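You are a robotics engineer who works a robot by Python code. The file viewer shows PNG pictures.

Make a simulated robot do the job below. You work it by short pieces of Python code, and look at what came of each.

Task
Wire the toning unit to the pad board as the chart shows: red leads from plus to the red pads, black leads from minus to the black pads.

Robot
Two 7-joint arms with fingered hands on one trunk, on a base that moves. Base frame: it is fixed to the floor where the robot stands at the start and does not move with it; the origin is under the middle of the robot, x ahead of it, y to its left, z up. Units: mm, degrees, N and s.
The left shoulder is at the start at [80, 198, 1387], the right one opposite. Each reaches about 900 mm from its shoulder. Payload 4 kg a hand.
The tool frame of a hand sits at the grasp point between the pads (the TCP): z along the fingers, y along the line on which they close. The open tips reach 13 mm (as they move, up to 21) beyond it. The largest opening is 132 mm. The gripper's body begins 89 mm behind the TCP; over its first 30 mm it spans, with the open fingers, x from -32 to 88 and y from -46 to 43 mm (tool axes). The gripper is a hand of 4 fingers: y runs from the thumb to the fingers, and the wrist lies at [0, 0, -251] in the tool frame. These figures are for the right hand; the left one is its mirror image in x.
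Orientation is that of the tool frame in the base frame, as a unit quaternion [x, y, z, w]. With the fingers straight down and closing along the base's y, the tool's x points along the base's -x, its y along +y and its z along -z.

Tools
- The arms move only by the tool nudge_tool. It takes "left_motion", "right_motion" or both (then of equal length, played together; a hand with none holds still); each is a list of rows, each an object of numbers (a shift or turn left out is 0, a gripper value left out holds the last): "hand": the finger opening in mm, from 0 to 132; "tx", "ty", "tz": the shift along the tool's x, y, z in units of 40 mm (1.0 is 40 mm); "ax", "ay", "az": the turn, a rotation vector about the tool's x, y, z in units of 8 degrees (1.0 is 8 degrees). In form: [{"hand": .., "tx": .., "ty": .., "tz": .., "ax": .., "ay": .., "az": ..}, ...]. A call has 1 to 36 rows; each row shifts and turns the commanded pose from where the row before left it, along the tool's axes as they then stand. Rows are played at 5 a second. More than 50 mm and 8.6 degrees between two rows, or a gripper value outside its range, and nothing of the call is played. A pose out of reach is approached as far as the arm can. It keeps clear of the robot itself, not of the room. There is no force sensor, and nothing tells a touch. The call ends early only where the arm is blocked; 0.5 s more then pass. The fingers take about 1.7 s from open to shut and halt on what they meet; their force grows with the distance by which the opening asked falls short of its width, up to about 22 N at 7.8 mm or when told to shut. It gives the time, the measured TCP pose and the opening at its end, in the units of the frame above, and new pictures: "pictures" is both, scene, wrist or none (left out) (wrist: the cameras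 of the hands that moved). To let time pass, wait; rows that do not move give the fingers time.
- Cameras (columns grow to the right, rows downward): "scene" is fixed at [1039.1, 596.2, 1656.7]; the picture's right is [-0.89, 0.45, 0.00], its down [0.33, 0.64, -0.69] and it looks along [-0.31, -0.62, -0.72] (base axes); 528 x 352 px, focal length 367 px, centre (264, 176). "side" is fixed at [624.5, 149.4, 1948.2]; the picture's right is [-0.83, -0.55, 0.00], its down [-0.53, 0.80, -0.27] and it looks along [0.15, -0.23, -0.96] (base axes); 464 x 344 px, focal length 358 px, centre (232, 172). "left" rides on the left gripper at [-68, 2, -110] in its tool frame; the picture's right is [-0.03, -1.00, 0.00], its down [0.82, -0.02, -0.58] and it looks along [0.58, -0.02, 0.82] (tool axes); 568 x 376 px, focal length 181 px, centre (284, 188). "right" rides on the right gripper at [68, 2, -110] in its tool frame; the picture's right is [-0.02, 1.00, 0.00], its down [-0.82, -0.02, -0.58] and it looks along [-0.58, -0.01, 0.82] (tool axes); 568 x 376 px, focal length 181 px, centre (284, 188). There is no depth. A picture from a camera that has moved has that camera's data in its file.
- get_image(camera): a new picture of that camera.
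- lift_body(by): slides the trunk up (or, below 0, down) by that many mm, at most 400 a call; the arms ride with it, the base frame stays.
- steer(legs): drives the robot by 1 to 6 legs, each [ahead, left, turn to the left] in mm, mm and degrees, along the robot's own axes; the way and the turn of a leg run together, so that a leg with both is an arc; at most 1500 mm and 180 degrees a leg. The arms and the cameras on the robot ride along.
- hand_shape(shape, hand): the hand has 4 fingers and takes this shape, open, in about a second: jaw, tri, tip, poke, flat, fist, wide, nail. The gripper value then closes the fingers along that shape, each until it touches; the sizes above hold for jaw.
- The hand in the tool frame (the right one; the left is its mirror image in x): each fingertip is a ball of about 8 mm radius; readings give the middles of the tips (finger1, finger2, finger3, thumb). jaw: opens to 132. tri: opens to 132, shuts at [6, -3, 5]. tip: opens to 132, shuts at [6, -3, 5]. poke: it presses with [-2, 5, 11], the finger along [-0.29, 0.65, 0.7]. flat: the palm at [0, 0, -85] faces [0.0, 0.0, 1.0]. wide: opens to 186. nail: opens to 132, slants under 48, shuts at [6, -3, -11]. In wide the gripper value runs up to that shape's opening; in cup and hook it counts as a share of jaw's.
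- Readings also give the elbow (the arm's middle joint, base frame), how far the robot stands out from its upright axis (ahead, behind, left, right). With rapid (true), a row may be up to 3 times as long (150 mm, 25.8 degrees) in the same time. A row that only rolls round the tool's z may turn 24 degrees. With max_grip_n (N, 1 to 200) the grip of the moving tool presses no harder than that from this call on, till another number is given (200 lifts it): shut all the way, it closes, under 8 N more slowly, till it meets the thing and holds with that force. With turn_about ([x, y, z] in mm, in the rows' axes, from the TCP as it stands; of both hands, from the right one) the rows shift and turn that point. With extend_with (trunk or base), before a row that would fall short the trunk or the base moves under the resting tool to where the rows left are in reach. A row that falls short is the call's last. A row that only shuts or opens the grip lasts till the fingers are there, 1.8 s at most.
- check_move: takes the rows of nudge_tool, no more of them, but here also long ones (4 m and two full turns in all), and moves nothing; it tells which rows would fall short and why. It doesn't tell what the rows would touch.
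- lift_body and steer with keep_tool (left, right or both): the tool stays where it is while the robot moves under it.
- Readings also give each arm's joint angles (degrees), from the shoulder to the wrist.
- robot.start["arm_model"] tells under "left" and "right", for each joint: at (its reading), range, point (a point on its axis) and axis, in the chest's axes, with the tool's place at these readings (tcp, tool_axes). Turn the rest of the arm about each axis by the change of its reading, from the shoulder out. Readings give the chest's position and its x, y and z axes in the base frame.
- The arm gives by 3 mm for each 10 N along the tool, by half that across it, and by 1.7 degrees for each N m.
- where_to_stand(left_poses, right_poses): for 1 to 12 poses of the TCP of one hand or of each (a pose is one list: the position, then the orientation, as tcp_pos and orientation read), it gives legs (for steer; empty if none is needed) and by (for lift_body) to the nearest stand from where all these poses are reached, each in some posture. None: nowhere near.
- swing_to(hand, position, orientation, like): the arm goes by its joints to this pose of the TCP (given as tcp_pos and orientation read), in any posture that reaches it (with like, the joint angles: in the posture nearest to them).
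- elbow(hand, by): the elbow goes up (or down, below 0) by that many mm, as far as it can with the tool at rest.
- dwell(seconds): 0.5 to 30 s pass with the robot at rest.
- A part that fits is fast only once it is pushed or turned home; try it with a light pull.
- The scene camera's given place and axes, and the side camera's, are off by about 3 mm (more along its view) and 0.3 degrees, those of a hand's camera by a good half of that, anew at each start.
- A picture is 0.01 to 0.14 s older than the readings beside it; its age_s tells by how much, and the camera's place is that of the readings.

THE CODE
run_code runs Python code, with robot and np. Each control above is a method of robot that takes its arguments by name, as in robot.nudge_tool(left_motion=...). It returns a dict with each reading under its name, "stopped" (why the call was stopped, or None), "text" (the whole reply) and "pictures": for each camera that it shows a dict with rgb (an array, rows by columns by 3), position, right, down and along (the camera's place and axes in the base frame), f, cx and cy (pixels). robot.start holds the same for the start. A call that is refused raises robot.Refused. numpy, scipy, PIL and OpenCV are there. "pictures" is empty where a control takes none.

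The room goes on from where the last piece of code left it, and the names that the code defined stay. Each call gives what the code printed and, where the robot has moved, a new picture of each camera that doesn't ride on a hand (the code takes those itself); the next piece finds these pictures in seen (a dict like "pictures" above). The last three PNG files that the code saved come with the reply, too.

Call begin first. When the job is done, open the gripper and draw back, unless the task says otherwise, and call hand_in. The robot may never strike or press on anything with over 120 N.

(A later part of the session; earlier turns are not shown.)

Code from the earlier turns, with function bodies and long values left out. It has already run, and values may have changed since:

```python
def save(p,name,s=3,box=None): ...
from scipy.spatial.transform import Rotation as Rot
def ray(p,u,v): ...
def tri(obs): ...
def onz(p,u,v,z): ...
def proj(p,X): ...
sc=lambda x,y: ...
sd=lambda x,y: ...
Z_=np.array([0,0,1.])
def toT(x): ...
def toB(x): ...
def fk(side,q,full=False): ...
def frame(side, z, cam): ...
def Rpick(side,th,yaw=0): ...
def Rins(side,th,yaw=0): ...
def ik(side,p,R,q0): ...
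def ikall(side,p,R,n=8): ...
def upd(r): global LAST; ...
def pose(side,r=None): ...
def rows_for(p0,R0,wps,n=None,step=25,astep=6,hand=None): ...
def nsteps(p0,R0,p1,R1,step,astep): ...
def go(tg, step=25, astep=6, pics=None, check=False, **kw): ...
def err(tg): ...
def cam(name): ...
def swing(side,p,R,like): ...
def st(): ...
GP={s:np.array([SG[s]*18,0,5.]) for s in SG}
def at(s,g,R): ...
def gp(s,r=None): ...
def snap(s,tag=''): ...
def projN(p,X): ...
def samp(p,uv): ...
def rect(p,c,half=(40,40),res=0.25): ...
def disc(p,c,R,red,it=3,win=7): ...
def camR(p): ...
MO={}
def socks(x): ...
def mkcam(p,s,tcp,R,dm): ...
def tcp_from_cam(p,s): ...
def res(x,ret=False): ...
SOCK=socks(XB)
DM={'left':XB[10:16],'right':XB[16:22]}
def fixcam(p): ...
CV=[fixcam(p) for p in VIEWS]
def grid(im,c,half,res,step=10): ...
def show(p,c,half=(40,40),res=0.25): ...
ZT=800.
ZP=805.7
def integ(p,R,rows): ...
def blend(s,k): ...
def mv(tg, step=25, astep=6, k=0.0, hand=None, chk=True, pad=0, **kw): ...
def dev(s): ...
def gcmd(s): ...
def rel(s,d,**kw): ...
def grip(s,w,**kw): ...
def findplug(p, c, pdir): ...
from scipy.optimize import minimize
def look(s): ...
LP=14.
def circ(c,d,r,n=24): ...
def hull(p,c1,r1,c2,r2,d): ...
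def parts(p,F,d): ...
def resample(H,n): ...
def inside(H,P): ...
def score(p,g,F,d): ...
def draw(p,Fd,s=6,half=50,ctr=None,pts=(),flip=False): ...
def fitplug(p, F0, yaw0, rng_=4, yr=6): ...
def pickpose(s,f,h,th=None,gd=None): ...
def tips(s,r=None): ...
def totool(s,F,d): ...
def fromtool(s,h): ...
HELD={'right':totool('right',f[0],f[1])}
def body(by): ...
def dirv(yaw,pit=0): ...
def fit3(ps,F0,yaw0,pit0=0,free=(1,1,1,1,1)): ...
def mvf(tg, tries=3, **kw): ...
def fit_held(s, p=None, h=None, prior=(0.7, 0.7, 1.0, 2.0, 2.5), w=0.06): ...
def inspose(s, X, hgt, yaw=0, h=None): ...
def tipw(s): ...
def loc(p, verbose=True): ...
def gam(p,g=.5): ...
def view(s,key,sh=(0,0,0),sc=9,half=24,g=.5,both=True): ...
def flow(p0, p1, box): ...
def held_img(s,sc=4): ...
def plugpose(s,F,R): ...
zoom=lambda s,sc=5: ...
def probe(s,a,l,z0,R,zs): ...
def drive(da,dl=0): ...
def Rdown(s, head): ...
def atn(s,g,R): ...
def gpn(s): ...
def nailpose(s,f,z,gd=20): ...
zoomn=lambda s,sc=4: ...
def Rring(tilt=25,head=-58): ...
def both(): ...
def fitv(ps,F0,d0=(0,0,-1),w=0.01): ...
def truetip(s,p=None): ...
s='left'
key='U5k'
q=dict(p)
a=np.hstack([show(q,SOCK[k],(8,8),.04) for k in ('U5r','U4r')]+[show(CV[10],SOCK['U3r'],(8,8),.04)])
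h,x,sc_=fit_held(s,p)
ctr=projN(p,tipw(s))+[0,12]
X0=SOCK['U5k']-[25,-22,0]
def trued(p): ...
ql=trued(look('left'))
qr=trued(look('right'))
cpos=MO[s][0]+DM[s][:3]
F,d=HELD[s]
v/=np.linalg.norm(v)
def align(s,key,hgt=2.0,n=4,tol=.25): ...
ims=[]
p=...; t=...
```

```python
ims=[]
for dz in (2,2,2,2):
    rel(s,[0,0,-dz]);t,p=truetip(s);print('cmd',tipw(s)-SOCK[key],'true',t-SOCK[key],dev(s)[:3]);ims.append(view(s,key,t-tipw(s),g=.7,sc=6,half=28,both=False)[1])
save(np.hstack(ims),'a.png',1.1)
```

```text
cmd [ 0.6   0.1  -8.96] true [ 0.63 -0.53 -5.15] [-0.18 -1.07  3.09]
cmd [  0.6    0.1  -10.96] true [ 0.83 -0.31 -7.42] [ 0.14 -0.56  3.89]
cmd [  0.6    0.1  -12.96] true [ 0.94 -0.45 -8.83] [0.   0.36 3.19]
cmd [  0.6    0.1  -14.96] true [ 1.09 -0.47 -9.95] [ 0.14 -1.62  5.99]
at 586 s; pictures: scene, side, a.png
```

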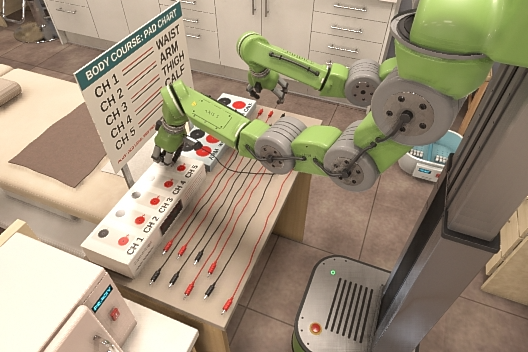

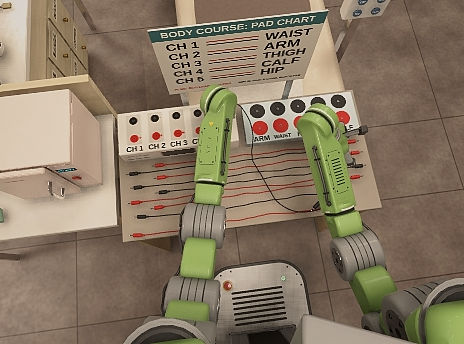

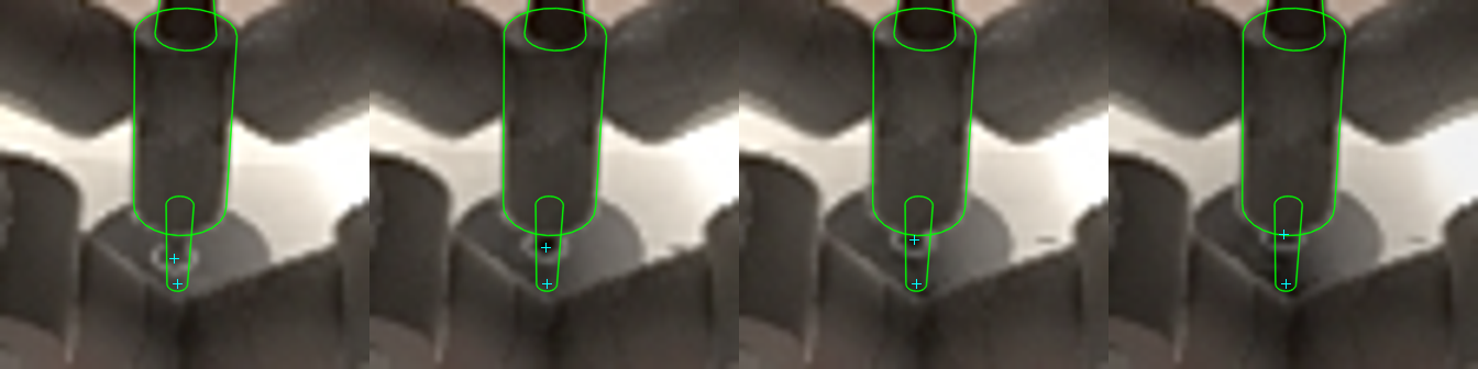

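```python
rel(s,[0,0,3.8]);t,p=truetip(s);print('true',t-SOCK[key])
grip(s,24)
depth=-(t-SOCK[key])[2]
R=Rins(s,84);g=SOCK[key]+[0,0,LP-depth+19]
mv({s:at(s,g,R)},step=3,astep=3)
Fw=SOCK[key]+[0,0,LP-depth]
def plugpic(s,F,sc=7,half=30,g=.7):
    q=trued(look(s));return q,draw(gam(q,g),[(F,-Z_)],sc,half,flip=True)
q,i0=plugpic(s,Fw)
e=q['tcp']+q['R']@GP[s]-g;print('grip error',e);rel(s,-e)
r=grip(s,0,max_grip_n=14);print(r['left_width'],r['left_fingertips'])
q,i1=plugpic(s,Fw);HELD[s]=(q['R'].T@(Fw-q['tcp']),q['R'].T@-Z_)
for dz in (3,2,2,1.5,1.5):
    rel(s,[0,0,-dz]);t,p=truetip(s);print('cmd',tipw(s)-SOCK[key],'true',t-SOCK[key],dev(s)[:3])
q,i2=plugpic(s,SOCK[key])
save(np.hstack([i0,i1,i2]),'a.png',1.1)
```

```text
true [ 0.39 -0.49 -8.84]
  loc ['U2k', 'U3r', 'U3k', 'U4r', 'U5r', 'U5k'] [-0.15 -0.05  0.49  0.12  0.11  0.04] res 0.09
grip error [-0.16 -0.03  0.45]
0.0 [[-17.3, 7.0, 5.7], [17.8, 11.1, 4.8], [18.3, -11.5, 5.5], [-17.9, -2.7, 5.7]]
  loc ['U2k', 'U3r', 'U3k', 'U4r', 'U5r'] [ 0.26  0.1   0.65  0.03  0.08 -0.01] res 0.04
cmd [ -0.21  -0.11 -12.46] true [ 0.69 -0.26 -9.61] [ 1.04 -0.09  3.14]
cmd [ -0.21  -0.11 -14.46] true [  0.96  -0.26 -10.06] [ 0.69 -0.05  4.24]
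cmd [ -0.21  -0.11 -16.46] true [  1.33  -0.34 -10.5 ] [ 0.98 -0.17  5.74]
cmd [ -0.21  -0.11 -17.96] true [  1.74  -0.37 -11.38] [ 0.44 -0.63  6.04]
cmd [ -0.21  -0.11 -19.46] true [  1.27  -0.19 -12.38] [ 0.7  -0.19  6.94]
  loc ['U4r', 'U5r', 'ARMr'] [ 1.38 -0.12  7.03  0.03 -0.15  0.1 ] res 0.16
at 595 s; pictures: scene, side, a.png
```

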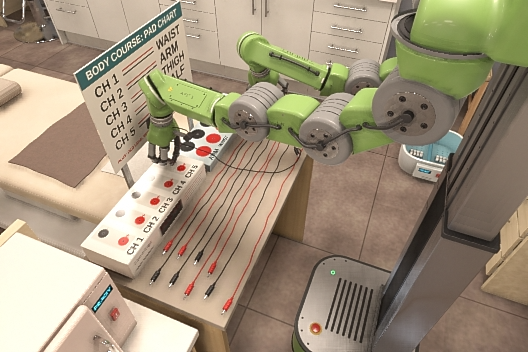

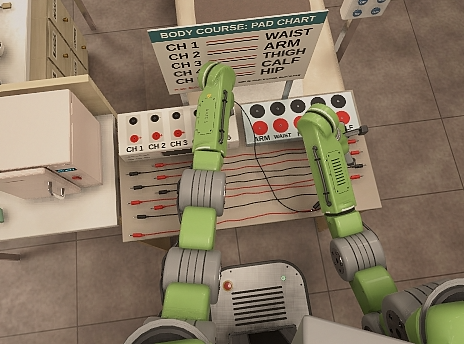

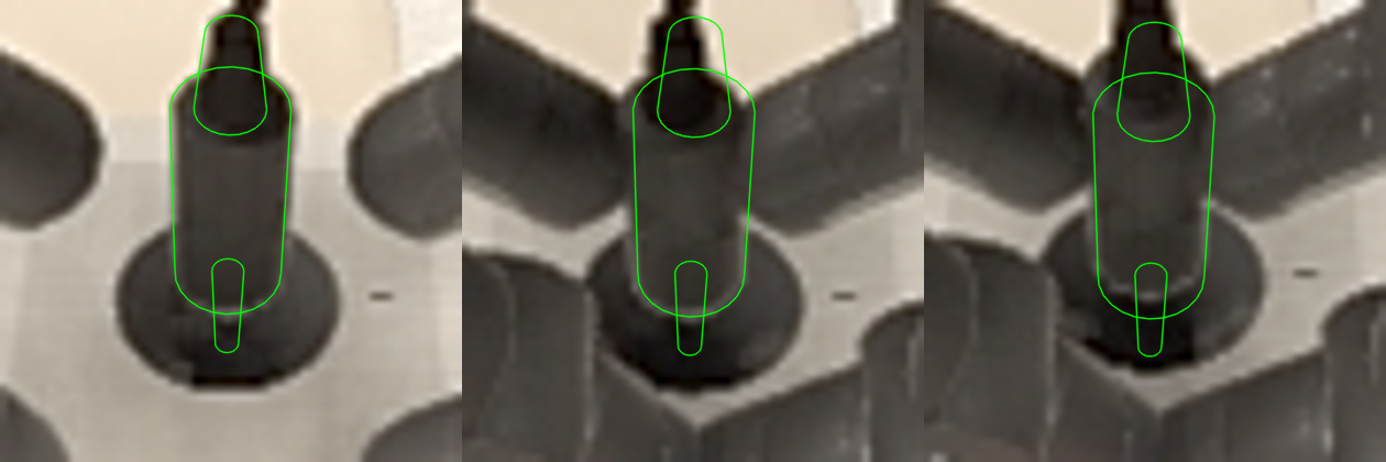

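```python
rel(s,[0,0,6.5],step=3);grip(s,26)
def fit_sock(qs,key,dep0=10):
    gs=[np.sqrt(q['rgb'][...,1].astype(float)) for q in qs]
    def mk(x):
        d=Rot.from_rotvec(np.radians([x[1],x[2],0])).apply(-Z_);return SOCK[key]-Z_*x[0]/2-d*(LP-x[0]/2),d
    f=lambda x:-np.mean([score(q,g,*mk(x)) for q,g in zip(qs,gs)])+.01*(x[1]**2+x[2]**2)/4
    x=np.array(min([(z,0,0) for z in np.arange(2,16,1.)],key=f))
    r=minimize(f,x,method='Nelder-Mead',options=dict(initial_simplex=np.vstack([x,x+np.diag([1,2,2.])]),xatol=.03,fatol=1e-3))
    return r.x,mk(r.x)
q1=trued(look(s))
mv({s:at(s,SOCK[key]+[-25,0,40],Rins(s,60))},step=5,astep=4)
q2=trued(look(s))
mv({s:at(s,SOCK[key]+[-45,0,45],Rins(s,42))},step=5,astep=4)
grip(s,50)
q3=trued(look(s))
x,Fd=fit_sock([q1,q2,q3],key);print(x)
save(np.vstack([np.hstack([draw(gam(q,.6),[],8,28,ctr=projN(q,SOCK[key]+Z_*12),flip=True) for q in (q1,q2,q3)]),np.hstack([draw(gam(q,.6),[Fd],8,28,ctr=projN(q,SOCK[key]+Z_*12),flip=True) for q in (q1,q2,q3)])]),'a.png',1)
```

```text
loc ['U2k', 'U3r', 'U3k', 'U4r', 'U5r', 'U5k', 'WAISTk'] [-0.56  0.48  1.55  0.09 -0.07  0.02] res 0.08
  loc ['U2k', 'U3r', 'U3k', 'U4r', 'U5r', 'ARMr', 'ARMk', 'WAISTk'] [-1.01  0.24  1.61 -0.04 -0.1   0.  ] res 0.09
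  loc ['U3r', 'U4r', 'U5r'] [-1.33 -0.34  0.55 -0.02  0.02 -0.07] res 0.07
[9.8  0.57 0.17]
at 601 s; pictures: scene, side, a.png
```

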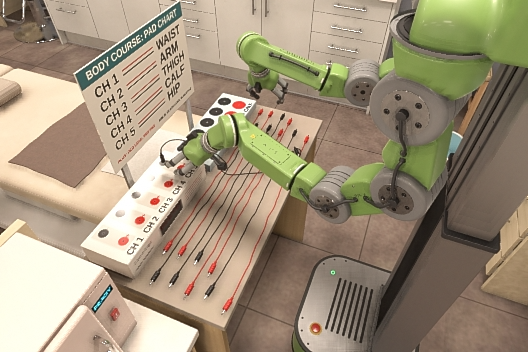

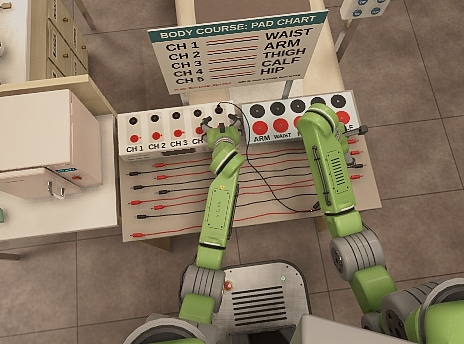

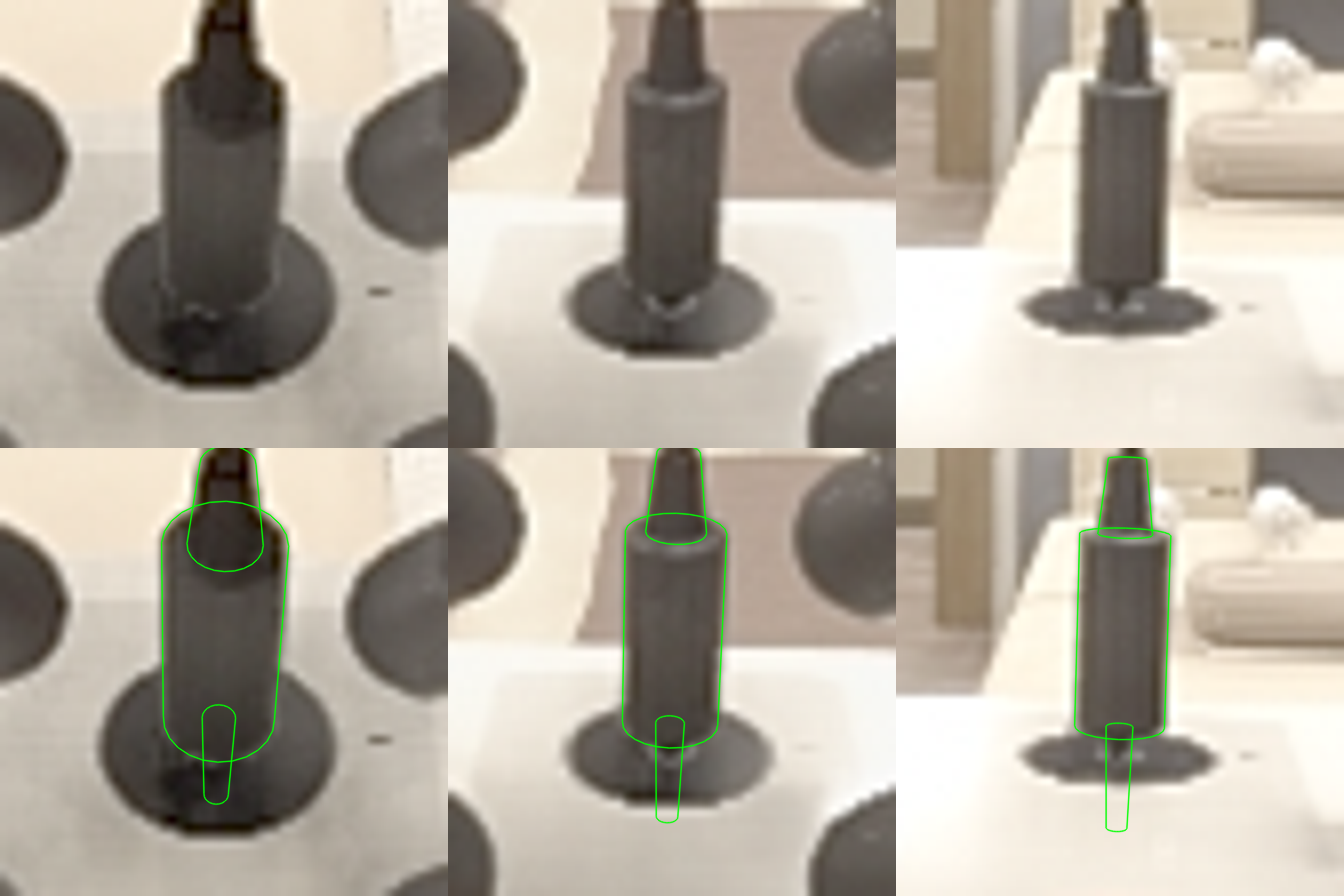

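```python
grip(s,24)
GY={'left':np.array([0,-1.1,0]),'right':np.array([0,0.6,0])}
R=Rins(s,84);g=SOCK[key]+[0,0,4+20]
mv({s:at(s,SOCK[key]+[-25,0,35],Rins(s,70))},step=5,astep=4)
mv({s:at(s,g-R@GY[s],R)},step=4,astep=4)
def gerr(s,g):
    q=trued(look(s));return q['tcp']+q['R']@(GP[s]+GY[s])-g,q
for i in range(2):
    e,q=gerr(s,g);print(e)
    if np.abs(e).max()>.3: rel(s,-e)
ims=[draw(gam(look(s),.6),[],6,28,ctr=np.array([284,184]),flip=True)]
r=grip(s,0,max_grip_n=22);print(r['left_width'],r['left_fingertips'])
e,q=gerr(s,g);ims.append(draw(gam(q,.6),[],6,28,ctr=np.array([284,184]),flip=True));print('grip',e,fit_sock([q],key)[0])
z0=gcmd(s)[2]
for i in range(6):
    rel(s,[-e[0]*.8,-e[1]*.8,-1.5]);e,q=gerr(s,g);print('cmd',round(gcmd(s)[2]-z0,1),'true',e,'plug',fit_sock([q],key)[0]);ims.append(draw(gam(q,.6),[],6,28,ctr=np.array([284,184]),flip=True))
save(np.vstack([np.hstack(ims[:4]),np.hstack(ims[4:])]),'a.png',1)
```

```text
loc ['U2k', 'U3r', 'U3k', 'U4r', 'U5r', 'U5k', 'ARMr', 'WAISTr', 'WAISTk'] [ 0.24 -1.1   0.88 -0.19 -0.16  0.09] res 0.09
[ 0.24 -1.08  0.93]
  loc ['U2k', 'U3r', 'U3k', 'U4r', 'U5r', 'U5k', 'ARMr', 'WAISTk'] [ 0.01 -0.21  1.72 -0.17 -0.16  0.09] res 0.13
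[-0.23  0.89  0.84]
0.2 [[-17.9, 7.5, 7.5], [18.0, 11.8, 5.1], [17.7, -13.5, 5.1], [-18.4, -5.3, 6.0]]
  loc ['U2k', 'U3r', 'U3k', 'U4r', 'U5r', 'ARMr', 'ARMk', 'WAISTk'] [-0.3  -0.47  1.15 -0.18 -0.18  0.11] res 0.06
grip [-0.31 -0.25 -0.57] [9.89 0.25 0.26]
  loc ['U2k', 'U3r', 'U3k', 'U4r', 'U5r', 'ARMr', 'ARMk', 'WAISTk'] [-0.16 -0.52  2.   -0.16 -0.24  0.1 ] res 0.06
cmd -1.5 true [ 0.08 -0.11 -1.2 ] plug [ 9.07  0.2  -0.01]
  loc ['U2k', 'U3r', 'U3k', 'U4r', 'U5r', 'ARMr', 'ARMk', 'WAISTk'] [ 0.23 -0.2   3.19 -0.19 -0.33  0.07] res 0.07
cmd -3.0 true [ 0.41  0.29 -1.48] plug [ 8.96 -0.44  0.02]
  loc ['U2k', 'U3r', 'U3k', 'U4r', 'U5r', 'ARMr', 'ARMk'] [ 0.57 -0.16  4.49 -0.18 -0.47  0.09] res 0.07
cmd -4.5 true [ 0.43  0.1  -1.64] plug [ 9.   -0.26 -0.13]
  loc ['U3r', 'U4r', 'U5r', 'ARMr', 'ARMk'] [ 0.54  0.02  5.7  -0.2  -0.5   0.11] res 0.1
cmd -6.0 true [ 0.06  0.21 -1.92] plug [ 9.21 -0.52 -0.2 ]
  loc ['U3r', 'U4r', 'U5r'] [ 1.56 -0.06  5.99 -0.11  0.04  0.1 ] res 0.09
cmd -7.5 true [ 1.   -0.04 -3.3 ] plug [ 9.55 -0.11  0.1 ]
  loc ['U4r', 'U5r'] [ 2.19 -0.1   6.73  0.04  0.04  0.14] res 0.03
cmd -9.0 true [ 0.83 -0.03 -4.06] plug [10.23 -0.06  0.05]
at 614 s; pictures: scene, side, a.png
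```

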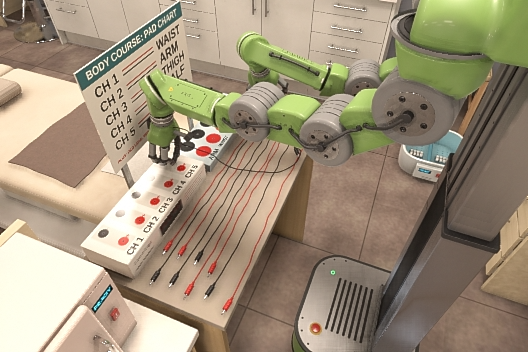

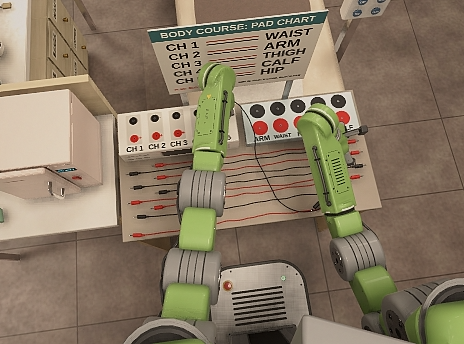

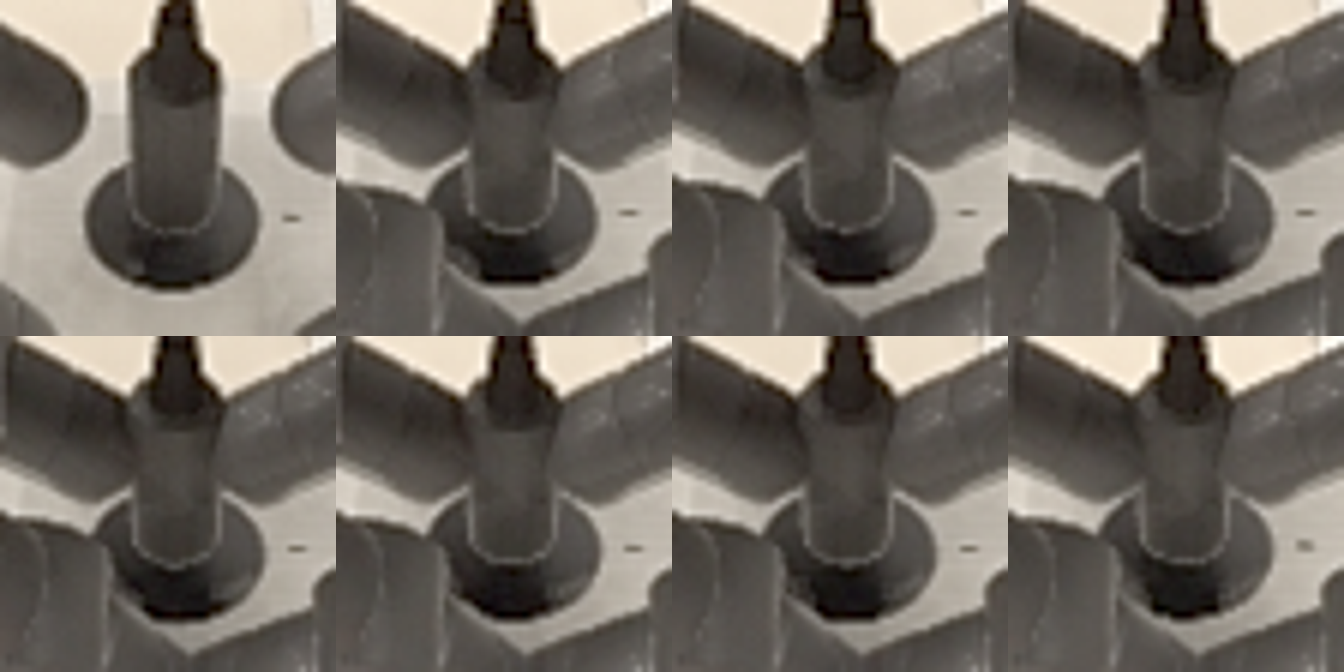

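```python
def gerr(s,g):
    p=look(s);x=loc(p,False);q=dict(p);Rr=Rot.from_rotvec(np.radians(x[3:])).as_matrix();q['position']=p['tcp']+x[:3]+Rr@(p['position']-p['tcp'])
    for k in('right','down','along'): q[k]=Rr@p[k]
    q['tcp']=p['tcp']+x[:3];q['R']=Rr@p['R'];q['lag']=x[:3]
    return q['tcp']+q['R']@(GP[s]+GY[s])-g,q
ims=[]
rel(s,[0.8,0,5]);e,q=gerr(s,g);print('cmd',round(gcmd(s)[2]-z0,1),'true',e,'lag',q['lag'])
def sockpic(q,key,sc=6,half=24,g=.6): return draw(gam(q,g),[],sc,half,ctr=projN(q,SOCK[key]+Z_*10),flip=True,pts=[SOCK[key]])
ims.append(sockpic(q,key))
for i in range(4):
    rel(s,[-e[0]*.5,-e[1]*.5,1.2]);e,q=gerr(s,g);print('cmd',round(gcmd(s)[2]-z0,1),'true',e,'lag',q['lag']);ims.append(sockpic(q,key))
save(np.hstack(ims),'a.png',1)
```

```text
cmd -4.0 true [ 0.2   0.24 -2.34] lag [0.73 0.19 3.27]
cmd -2.8 true [-0.71 -0.12 -2.14] lag [-0.08 -0.07  2.31]
cmd -1.6 true [-0.98 -0.11 -2.03] lag [-0.69 -0.13  1.26]
cmd -0.4 true [-0.72 -0.01 -1.84] lag [-0.92 -0.06  0.27]
cmd 0.8 true [-0.69  0.01 -1.67] lag [-1.25 -0.05 -0.73]
at 616 s; pictures: scene, side, a.png
```

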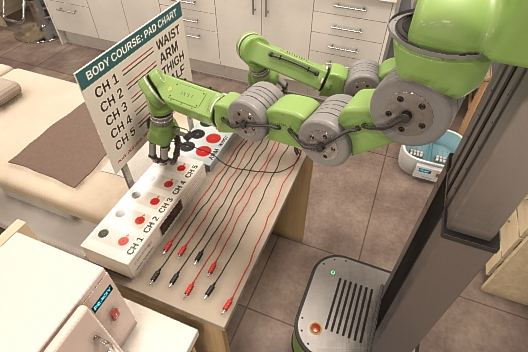

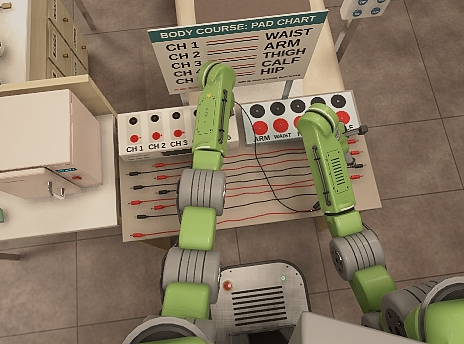

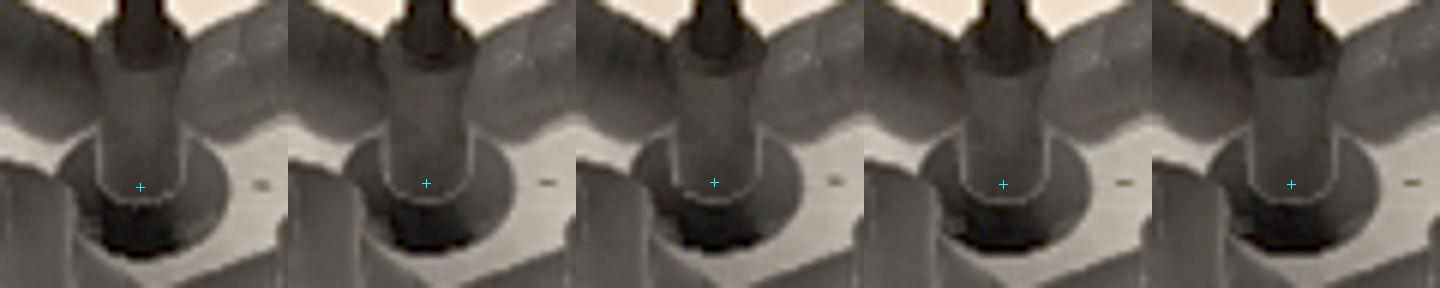

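```python
ims=[]
for i in range(7):
    rel(s,[-e[0]*.5,-e[1]*.5,1.0]);e,q=gerr(s,g);print('cmd',round(gcmd(s)[2]-z0,1),'true',e,'lag',q['lag']);ims.append(sockpic(q,key))
    if e[2]>1.5: break
print('push')
for i in range(12):
    rel(s,[-e[0]*.5,-e[1]*.5,-1.2]);e,q=gerr(s,g);print('cmd',round(gcmd(s)[2]-z0,1),'true',e,'lag',q['lag'])
    if q['lag'][2]>5.2: break
ims.append(sockpic(q,key))
save(np.hstack(ims),'a.png',.8)
```

```text
cmd 1.8 true [-0.09  0.08 -1.26] lag [-0.99  0.02 -1.3 ]
cmd 2.8 true [ 0.26 -0.37  1.63] lag [-0.69 -0.4   0.58]
push
cmd 1.6 true [0.09 0.16 1.32] lag [-0.74 -0.04  1.41]
cmd 0.4 true [-0.17 -0.02  0.61] lag [-0.96 -0.15  1.87]
cmd -0.8 true [ 0.88 -0.01  0.01] lag [-0.   -0.14  2.46]
cmd -2.0 true [ 0.53  0.25 -0.27] lag [0.09 0.12 3.36]
cmd -3.2 true [ 0.77  0.04 -1.04] lag [0.58 0.04 3.75]
cmd -4.4 true [ 0.36 -0.35 -1.64] lag [ 0.56 -0.34  4.32]
cmd -5.6 true [ 0.63 -0.01 -1.83] lag [ 1.02 -0.17  5.37]
at 622 s; pictures: scene, side, a.png
```

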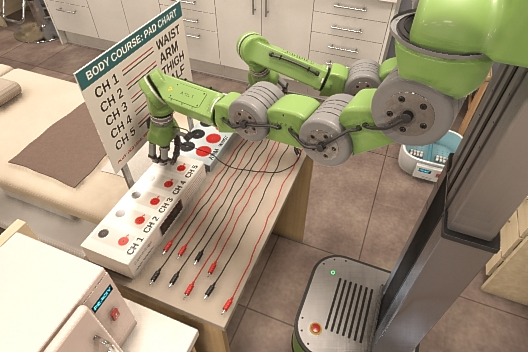

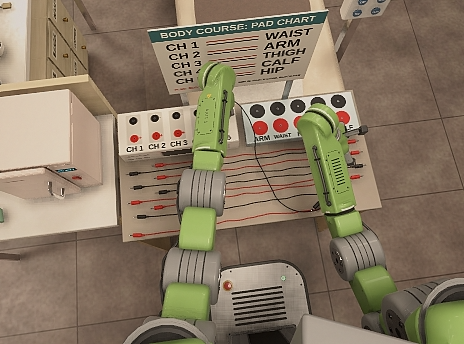

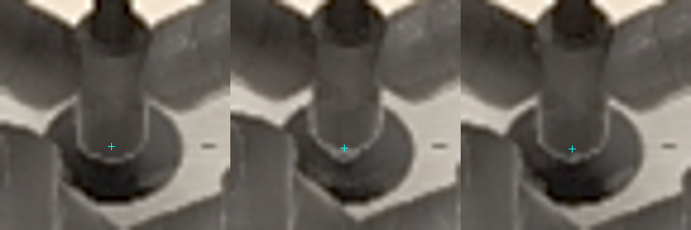

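```python
rel(s,[0,0,-0.8]);e,q=gerr(s,g);print('true',e,'lag',q['lag']);ims=[sockpic(q,key)]
rel(s,[0,0,4.5],step=2.5);e,q=gerr(s,g);print('true',e,'lag',q['lag'])
rel(s,[0,0,q['lag'][2]+0.3]);e,q=gerr(s,g);print('true',e,'lag',q['lag']);ims.append(sockpic(q,key))
rel(s,[0,0,-2.5]);grip(s,26)
mv({s:at(s,SOCK[key]+[-35,0,45],Rins(s,60))},step=6,astep=4)
e,q=gerr(s,g);print(fit_sock([q],key)[0]);ims.append(sockpic(q,key))
save(np.hstack(ims),'a.png',1.3)
mvf({'left':at('left',[700,640,960],Rins('left',65))},step=15,k=.3)
mvf({'right':at('right',[490,260,860],Rpick('right',35))},step=15,k=.3)
p=look('right');save(show(p,[490,260,ZP],(70,90),.25),'b.png',1)
```

```text
true [ 0.83  0.22 -2.36] lag [1.23 0.05 5.71]
true [-0.55  0.32 -1.48] lag [-0.16  0.17  2.07]
true [-0.98  0.86 -0.79] lag [-0.58  0.72  0.5 ]
[9.52 0.57 0.21]
at 633 s; pictures: scene, side, a.png, b.png
```

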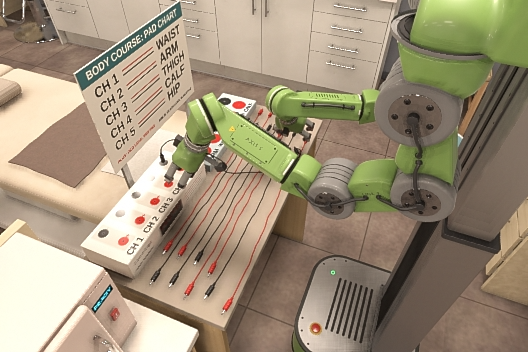

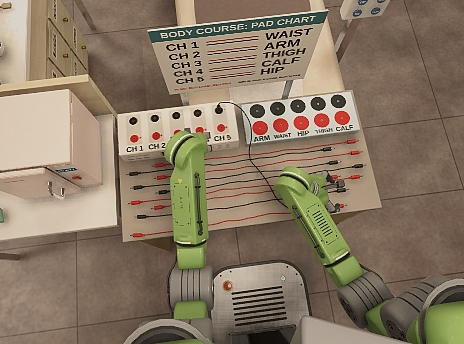

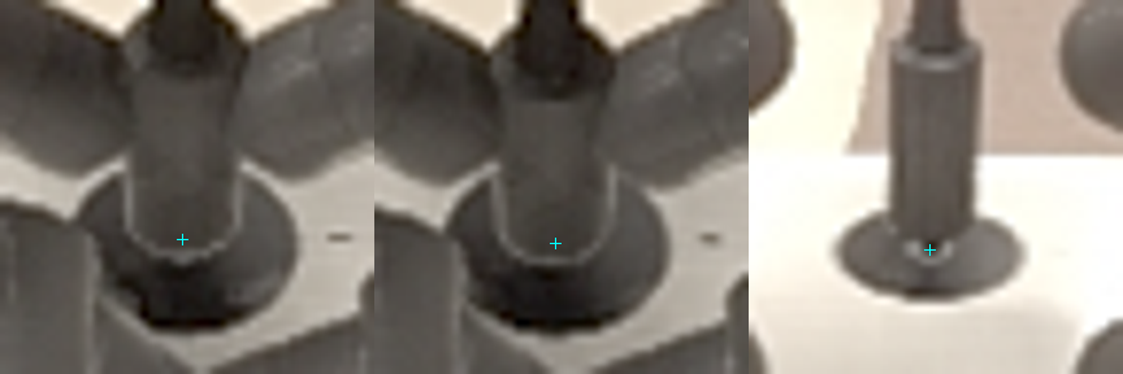

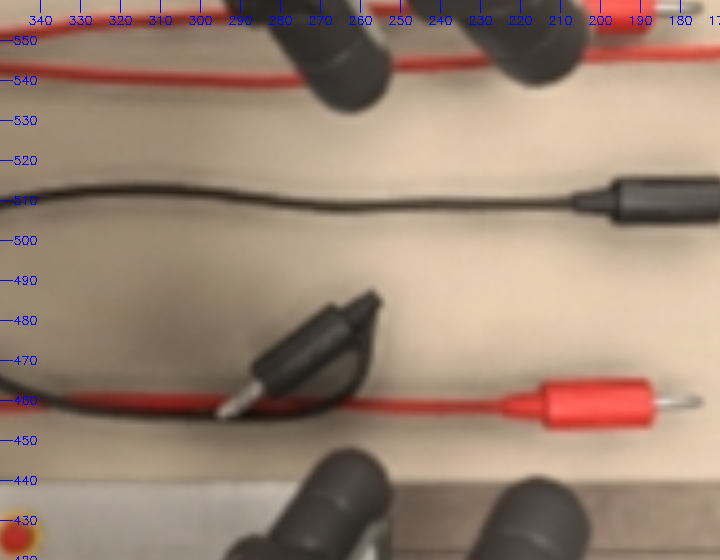

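```python
f=fitplug(p,[464,286],128,4,9);print(f)
mvf({'right':at('right',[520,260,920],Rpick('right',25))},step=15,k=.3)
drive(-48);body(-35)
grip('right',132);upd(robot.hand_shape(shape='nail',hand='right'));grip('right',26)
def Rn(s,head,th=10):
    # nail grip; far pair lowest; camera side toward 'head'
    t=np.radians(th);u=dirv(head);return frame(s,u*np.sin(t)-Z_*np.cos(t),u*np.cos(t)+Z_*np.sin(t))
st()
mvf({'right':atn('right',[490,275,900],Rn('right',-140))},step=12,astep=6,k=.3)
mvf({'right':atn('right',[472,277,850],Rn('right',f[2]))},step=12,astep=6,k=.3);st()
p=look('right');f=fitplug(p,f[0],f[2],3,6);print(f)
save(draw(p,[f[:2]],5,80,pts=tips('right')),'a.png',1)
```

```text
(array([464.45, 284.16, 805.7 ]), array([-0.59,  0.8 ,  0.  ]), np.float64(126.46038623392312), np.float64(2.552927855630462))
chest [  53.33  473.05 1351.5 ] [390.0, 267.0, -49.3]
left [632.13 638.77 922.4 ] z [0.43, -0.01, -0.9] w 26.2 q [-4.3, -19.4, 65.7, 66.0, 31.4, -105.2, -52.7] elb [ 225.13  662.91 1071.1 ]
right [473.94 245.08 898.2 ] z [-0.0, -0.42, -0.91] w 24.6 q [-13.0, -36.4, 79.0, 62.3, 27.9, -139.6, -121.1] elb [ 173.13  282.38 1082.5 ]
chest [  59.83  473.36 1317.3 ] t 641.7
left [632.71 638.53 923.1 ] z [0.43, -0.01, -0.9] w 26.2 q [-4.3, -21.9, 73.1, 61.3, 31.5, -105.3, -52.6] elb [ 224.28  661.93 1070.5 ]
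right [460.41 293.68 843.  ] z [-0.1, 0.14, -0.98] w 24.9 q [2.7, -40.6, 90.3, 46.6, 53.9, -128.3, 8.0] elb [ 180.68  270.65 1093.1 ]
chest [  58.32  473.61 1301.8 ] t 647.7
(array([465.64, 284.03, 805.7 ]), array([-0.6,  0.8,  0. ]), np.float64(127.0269787598319), np.float64(2.072779182180012))
at 648 s; pictures: scene, side, a.png
```

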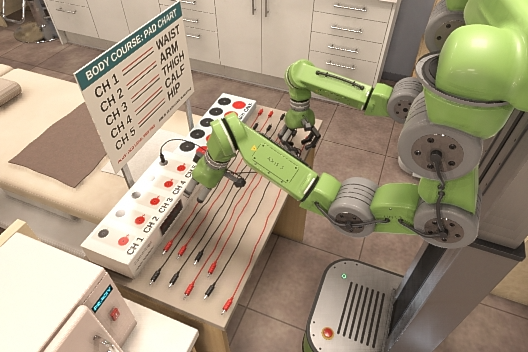

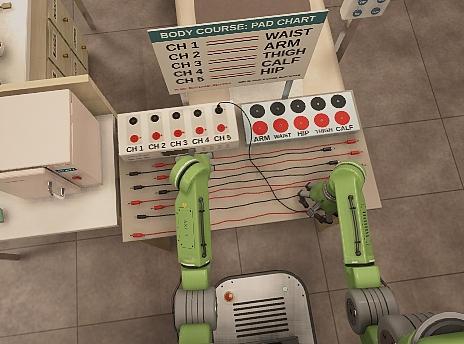

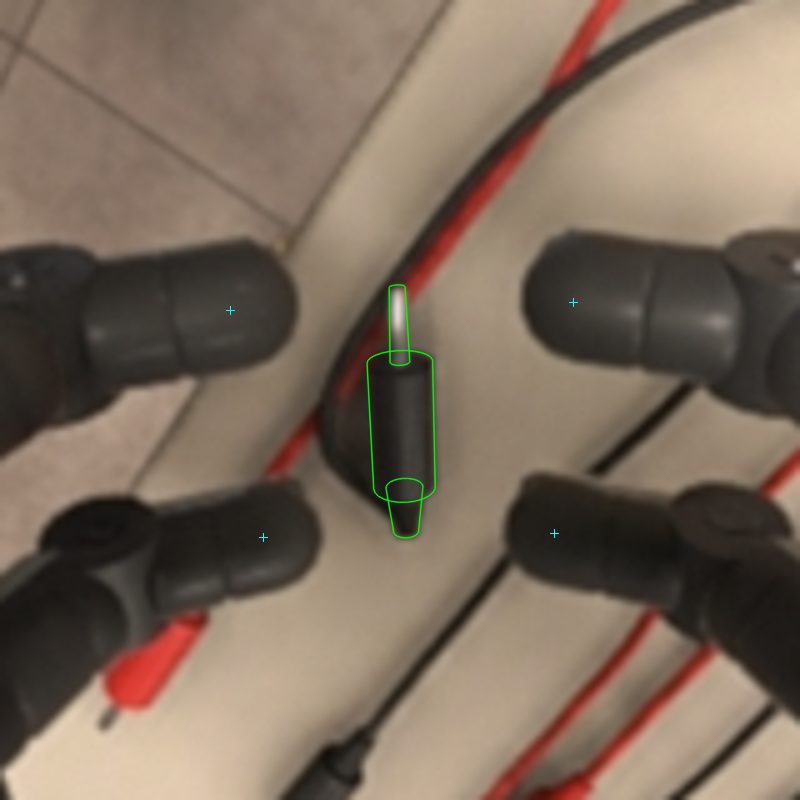

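```python
g=f[0]-f[1]*4;R=Rn('right',f[2]);n_=dirv(f[2]-90)
mv({'right':atn('right',[g[0],g[1],826],R)},step=8,k=.4)
mv({'right':atn('right',[g[0],g[1],818.5],R)},step=4);print(dev('right'))
rel('right',n_*14,step=3)
rel('right',dirv(20)*14,step=3)
i1=look('right')
rel('right',-dirv(20)*4+Z_*20,step=6)
p=look('right')
save(np.hstack([show(i1,[485,280,ZP],(50,60),.2),show(p,[485,280,ZP],(50,60),.2)]),'a.png',1)
```

```text
[ 1.09 -0.14  0.51  0.14  0.14 -0.17]
at 654 s; pictures: scene, side, a.png
```

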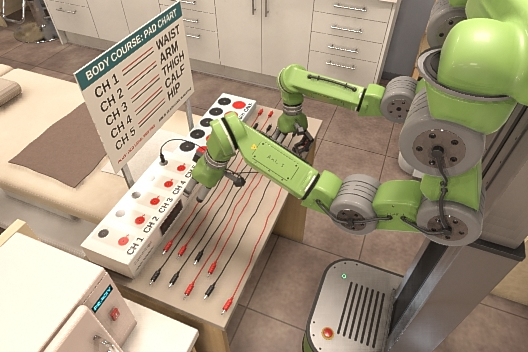

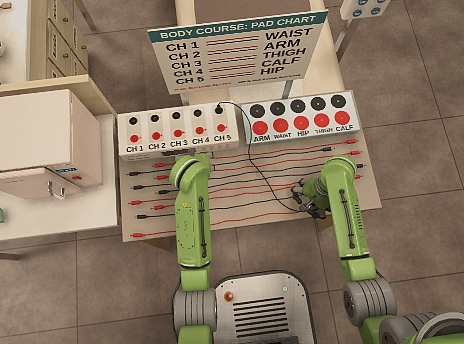

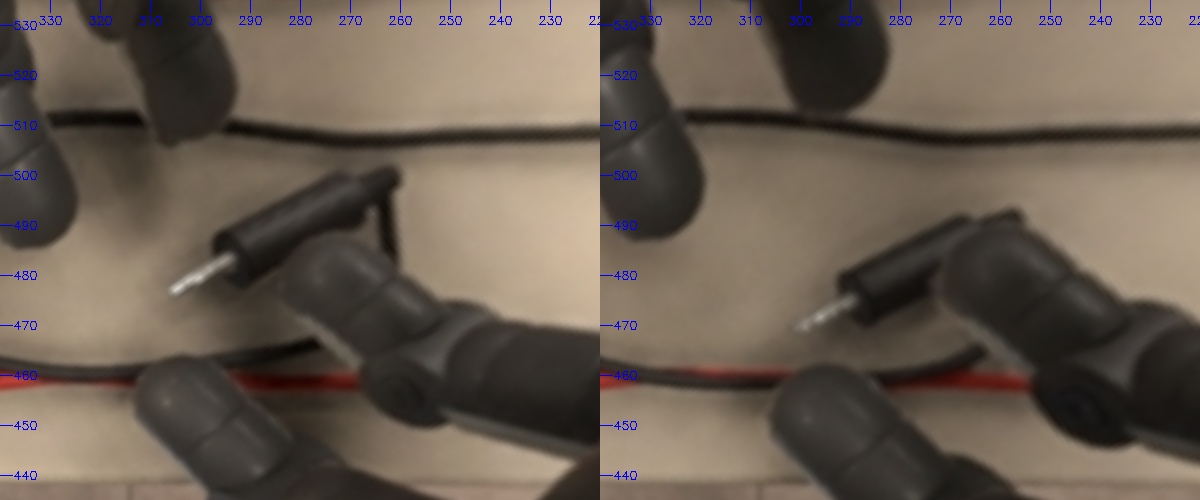

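```python
f=fitplug(p,[476,288],117,3,6);print(f)
grip('right',19)
def np_(f,z,gd=10): g=f[0]-f[1]*gd;return atn('right',[g[0],g[1],ZT+z],Rn('right',f[2]))
mv({'right':np_(f,30)},step=6,astep=4,k=.4)
p=look('right');f=fitplug(p,f[0],f[2],2,3);print(f)
mv({'right':np_(f,17)},step=4)
mv({'right':np_(f,11)},step=2);print(dev('right'))
p=look('right');f=fitplug(p,f[0],f[2],2,3);print(f);ims=[draw(p,[f[:2]],4,50,pts=tips('right'))]
r=grip('right',0,max_grip_n=8);print(r['right_width'],r['right_fingertips'])
HELD['right']=totool('right',f[0],f[1]);ims.append(held_img('right'))
rel('right',[0,0,24],step=8);ims.append(held_img('right'))
save(np.hstack(ims),'a.png',1)
```

```text
(array([475.16, 289.34, 805.7 ]), array([-0.44,  0.9 ,  0.  ]), np.float64(116.24321777314583), np.float64(1.9665920102018546))
(array([474.56, 288.82, 805.7 ]), array([-0.4 ,  0.92,  0.  ]), np.float64(113.61658312918155), np.float64(0.4361042374585247))
[ 1.03 -0.7   5.71 -0.95 -0.39 -0.01]
(array([473.46, 294.21, 805.7 ]), array([-0.39,  0.92,  0.  ]), np.float64(113.13031722565333), np.float64(0.314697063628913))
0.0 [[17.9, 5.8, -9.9], [-17.8, 10.4, -9.9], [-18.7, -2.3, -15.6], [17.4, -6.1, -9.8]]
at 662 s; pictures: scene, side, a.png
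```

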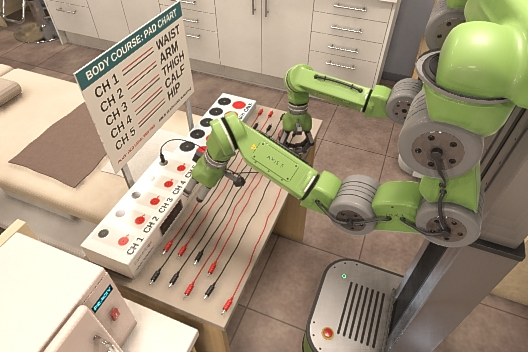

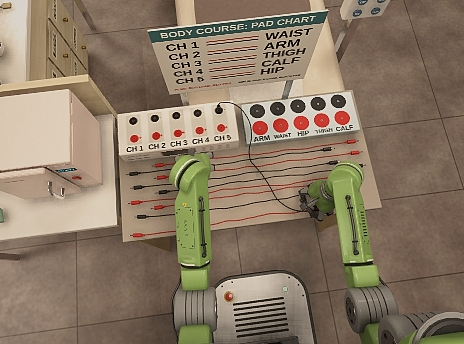

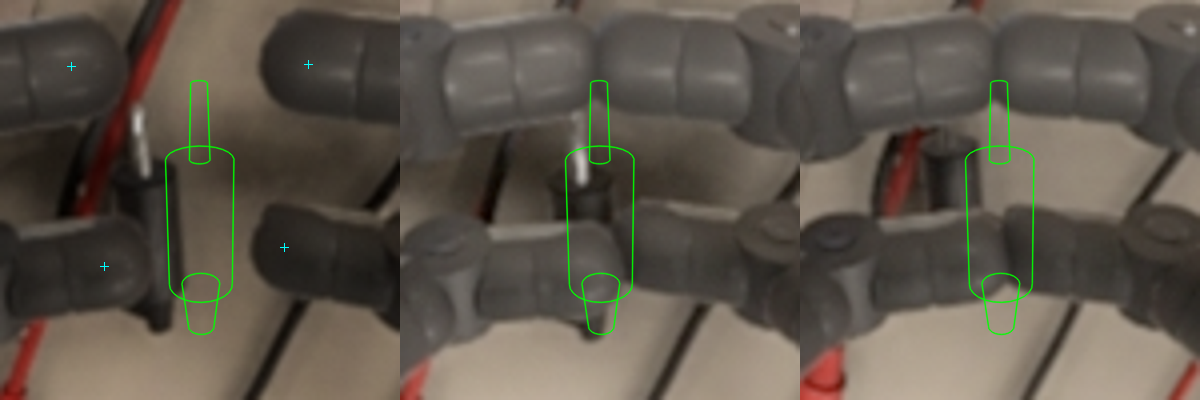

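```python
grip('right',50);rel('right',[0,0,15],step=8);upd(robot.dwell(seconds=2))
p=look('right');f=fitplug(p,[466,285],122,5,9);print(f)
save(np.hstack([show(p,[480,290,ZP],(50,80),.2),draw(p,[f[:2]],5,50)]),'a.png',1)
```

```text
(array([466.76, 283.83, 805.7 ]), array([-0.42,  0.91,  0.  ]), np.float64(115.13368119610269), np.float64(1.8572145778028135))
at 666 s; pictures: scene, side, a.png
```

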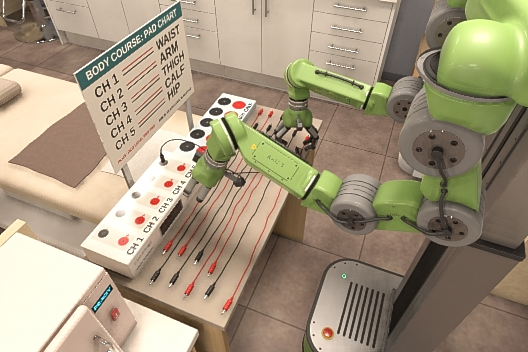

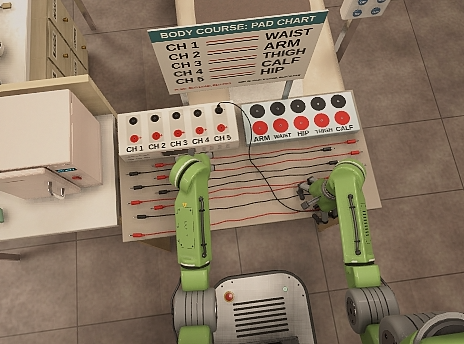

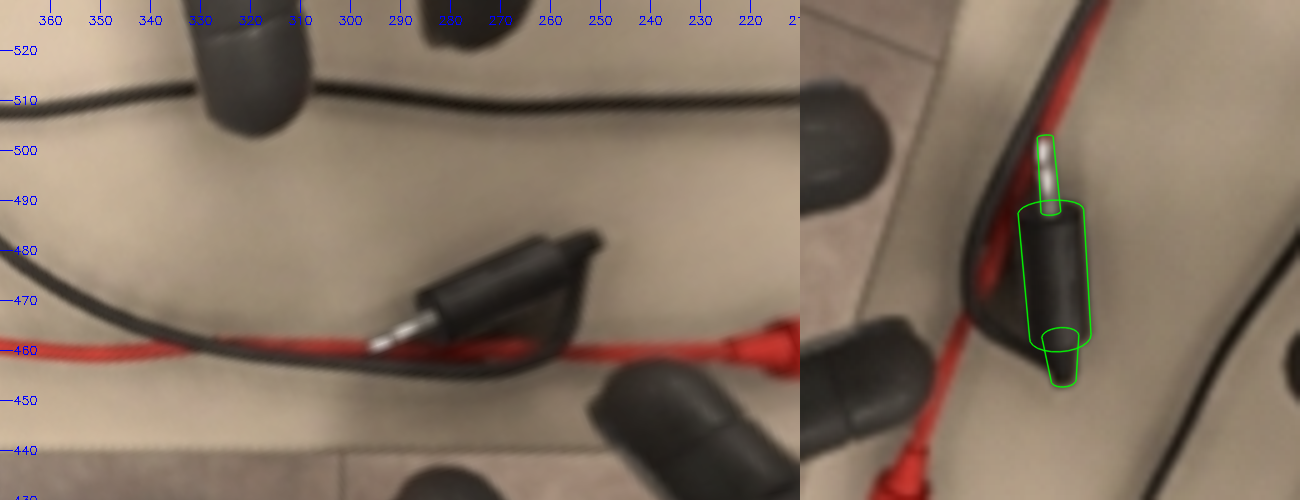

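```python
grip('right',24)
g=f[0]-f[1]*9;R=Rn('right',108);n_=dirv(18)
mv({'right':atn('right',[g[0],g[1],826],R)},step=8,astep=4,k=.4)
mv({'right':atn('right',[g[0],g[1],818.5],R)},step=4);print(dev('right'))
rel('right',n_*22,step=3)
rel('right',[0,0,-7.3],step=2);print(dev('right'))
p=look('right');ims=[draw(gam(p,.7),[],4,50,ctr=np.array([284,205]))]
r=grip('right',0,max_grip_n=8);print(r['right_width'],r['right_fingertips'],dev('right'))
ims.append(zoomn('right'))
rel('right',[0,0,20],step=7);ims.append(zoomn('right'))
save(np.hstack(ims),'a.png',1)
```

```text
[ 1.11  0.76 -1.69  0.07  0.21  0.22]
[ 0.01 -0.62 -0.99  0.05  0.1   0.21]
0.0 [[18.2, 4.3, -7.7], [-17.8, 12.9, -11.2], [-18.4, -13.6, -11.4], [18.1, -7.0, -9.0]] [-0.29 -0.35 -0.99  0.05  0.1   0.21]
at 677 s; pictures: scene, side, a.png
```

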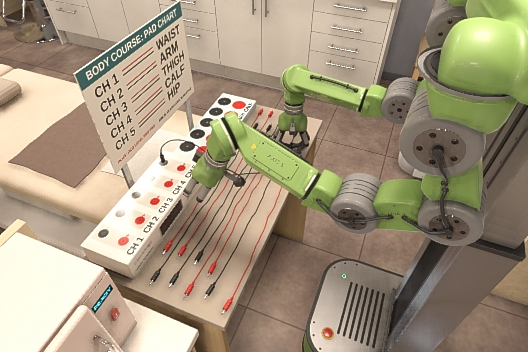

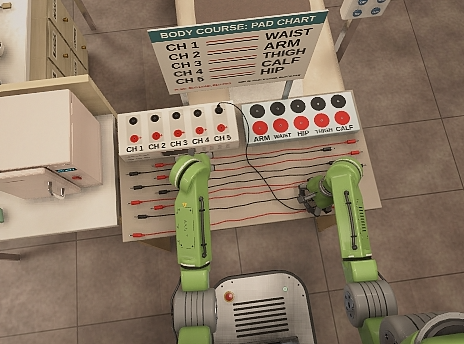

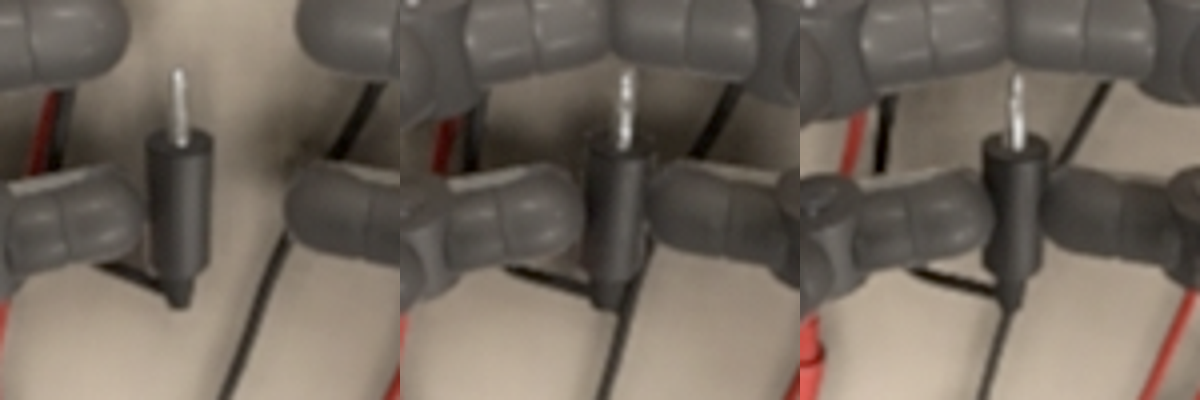

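```python
p=look('right');HELD['right']=(np.array([-18+13*.985,0,-11+13*.17+3]),np.array([.985,0,.17]))
h,x,sc_=fit_held('right',p,prior=(2,1.5,1.5,5,5));print(h,x,sc_);HELD['right']=h
ims=[held_img('right')]
mvf({'right':atn('right',[510,260,900],Rn('right',130))},step=10,astep=6,k=.3)
i1=cam('scene')
mvf({'right':atn('right',[510,200,890],Rn('right',200))},step=10,astep=5,k=.3)
mvf({'right':atn('right',[505,170,880],Rn('right',270))},step=10,astep=5,k=.3)
ims.append(held_img('right'));st()
save(np.hstack(ims),'a.png',1);save(np.hstack([i1['rgb'][50:250,150:350],cam('scene')['rgb'][50:250,150:350]]),'b.png',3.5);save(look('right'),'r.png',2)
```

```text
(array([-7.24,  1.03, -6.03]), array([0.99, 0.03, 0.11])) [ -2.2    0.44   0.95 -11.55   3.16] 1.7320286220213224
left [632.82 638.04 922.5 ] z [0.43, -0.01, -0.9] w 26.2 q [-4.3, -23.7, 75.4, 57.4, 29.4, -100.8, -54.7] elb [ 221.73  664.94 1088.7 ]
right [503.57 150.82 872.2 ] z [0.0, -0.18, -0.98] w 0.0 q [12.3, -16.0, 51.0, 77.5, 44.9, -141.7, -141.0] elb [ 214.06  259.66 1034.2 ]
chest [  59.17  473.67 1315.3 ] t 686.9
at 687 s; pictures: scene, side, a.png, b.png, r.png
```

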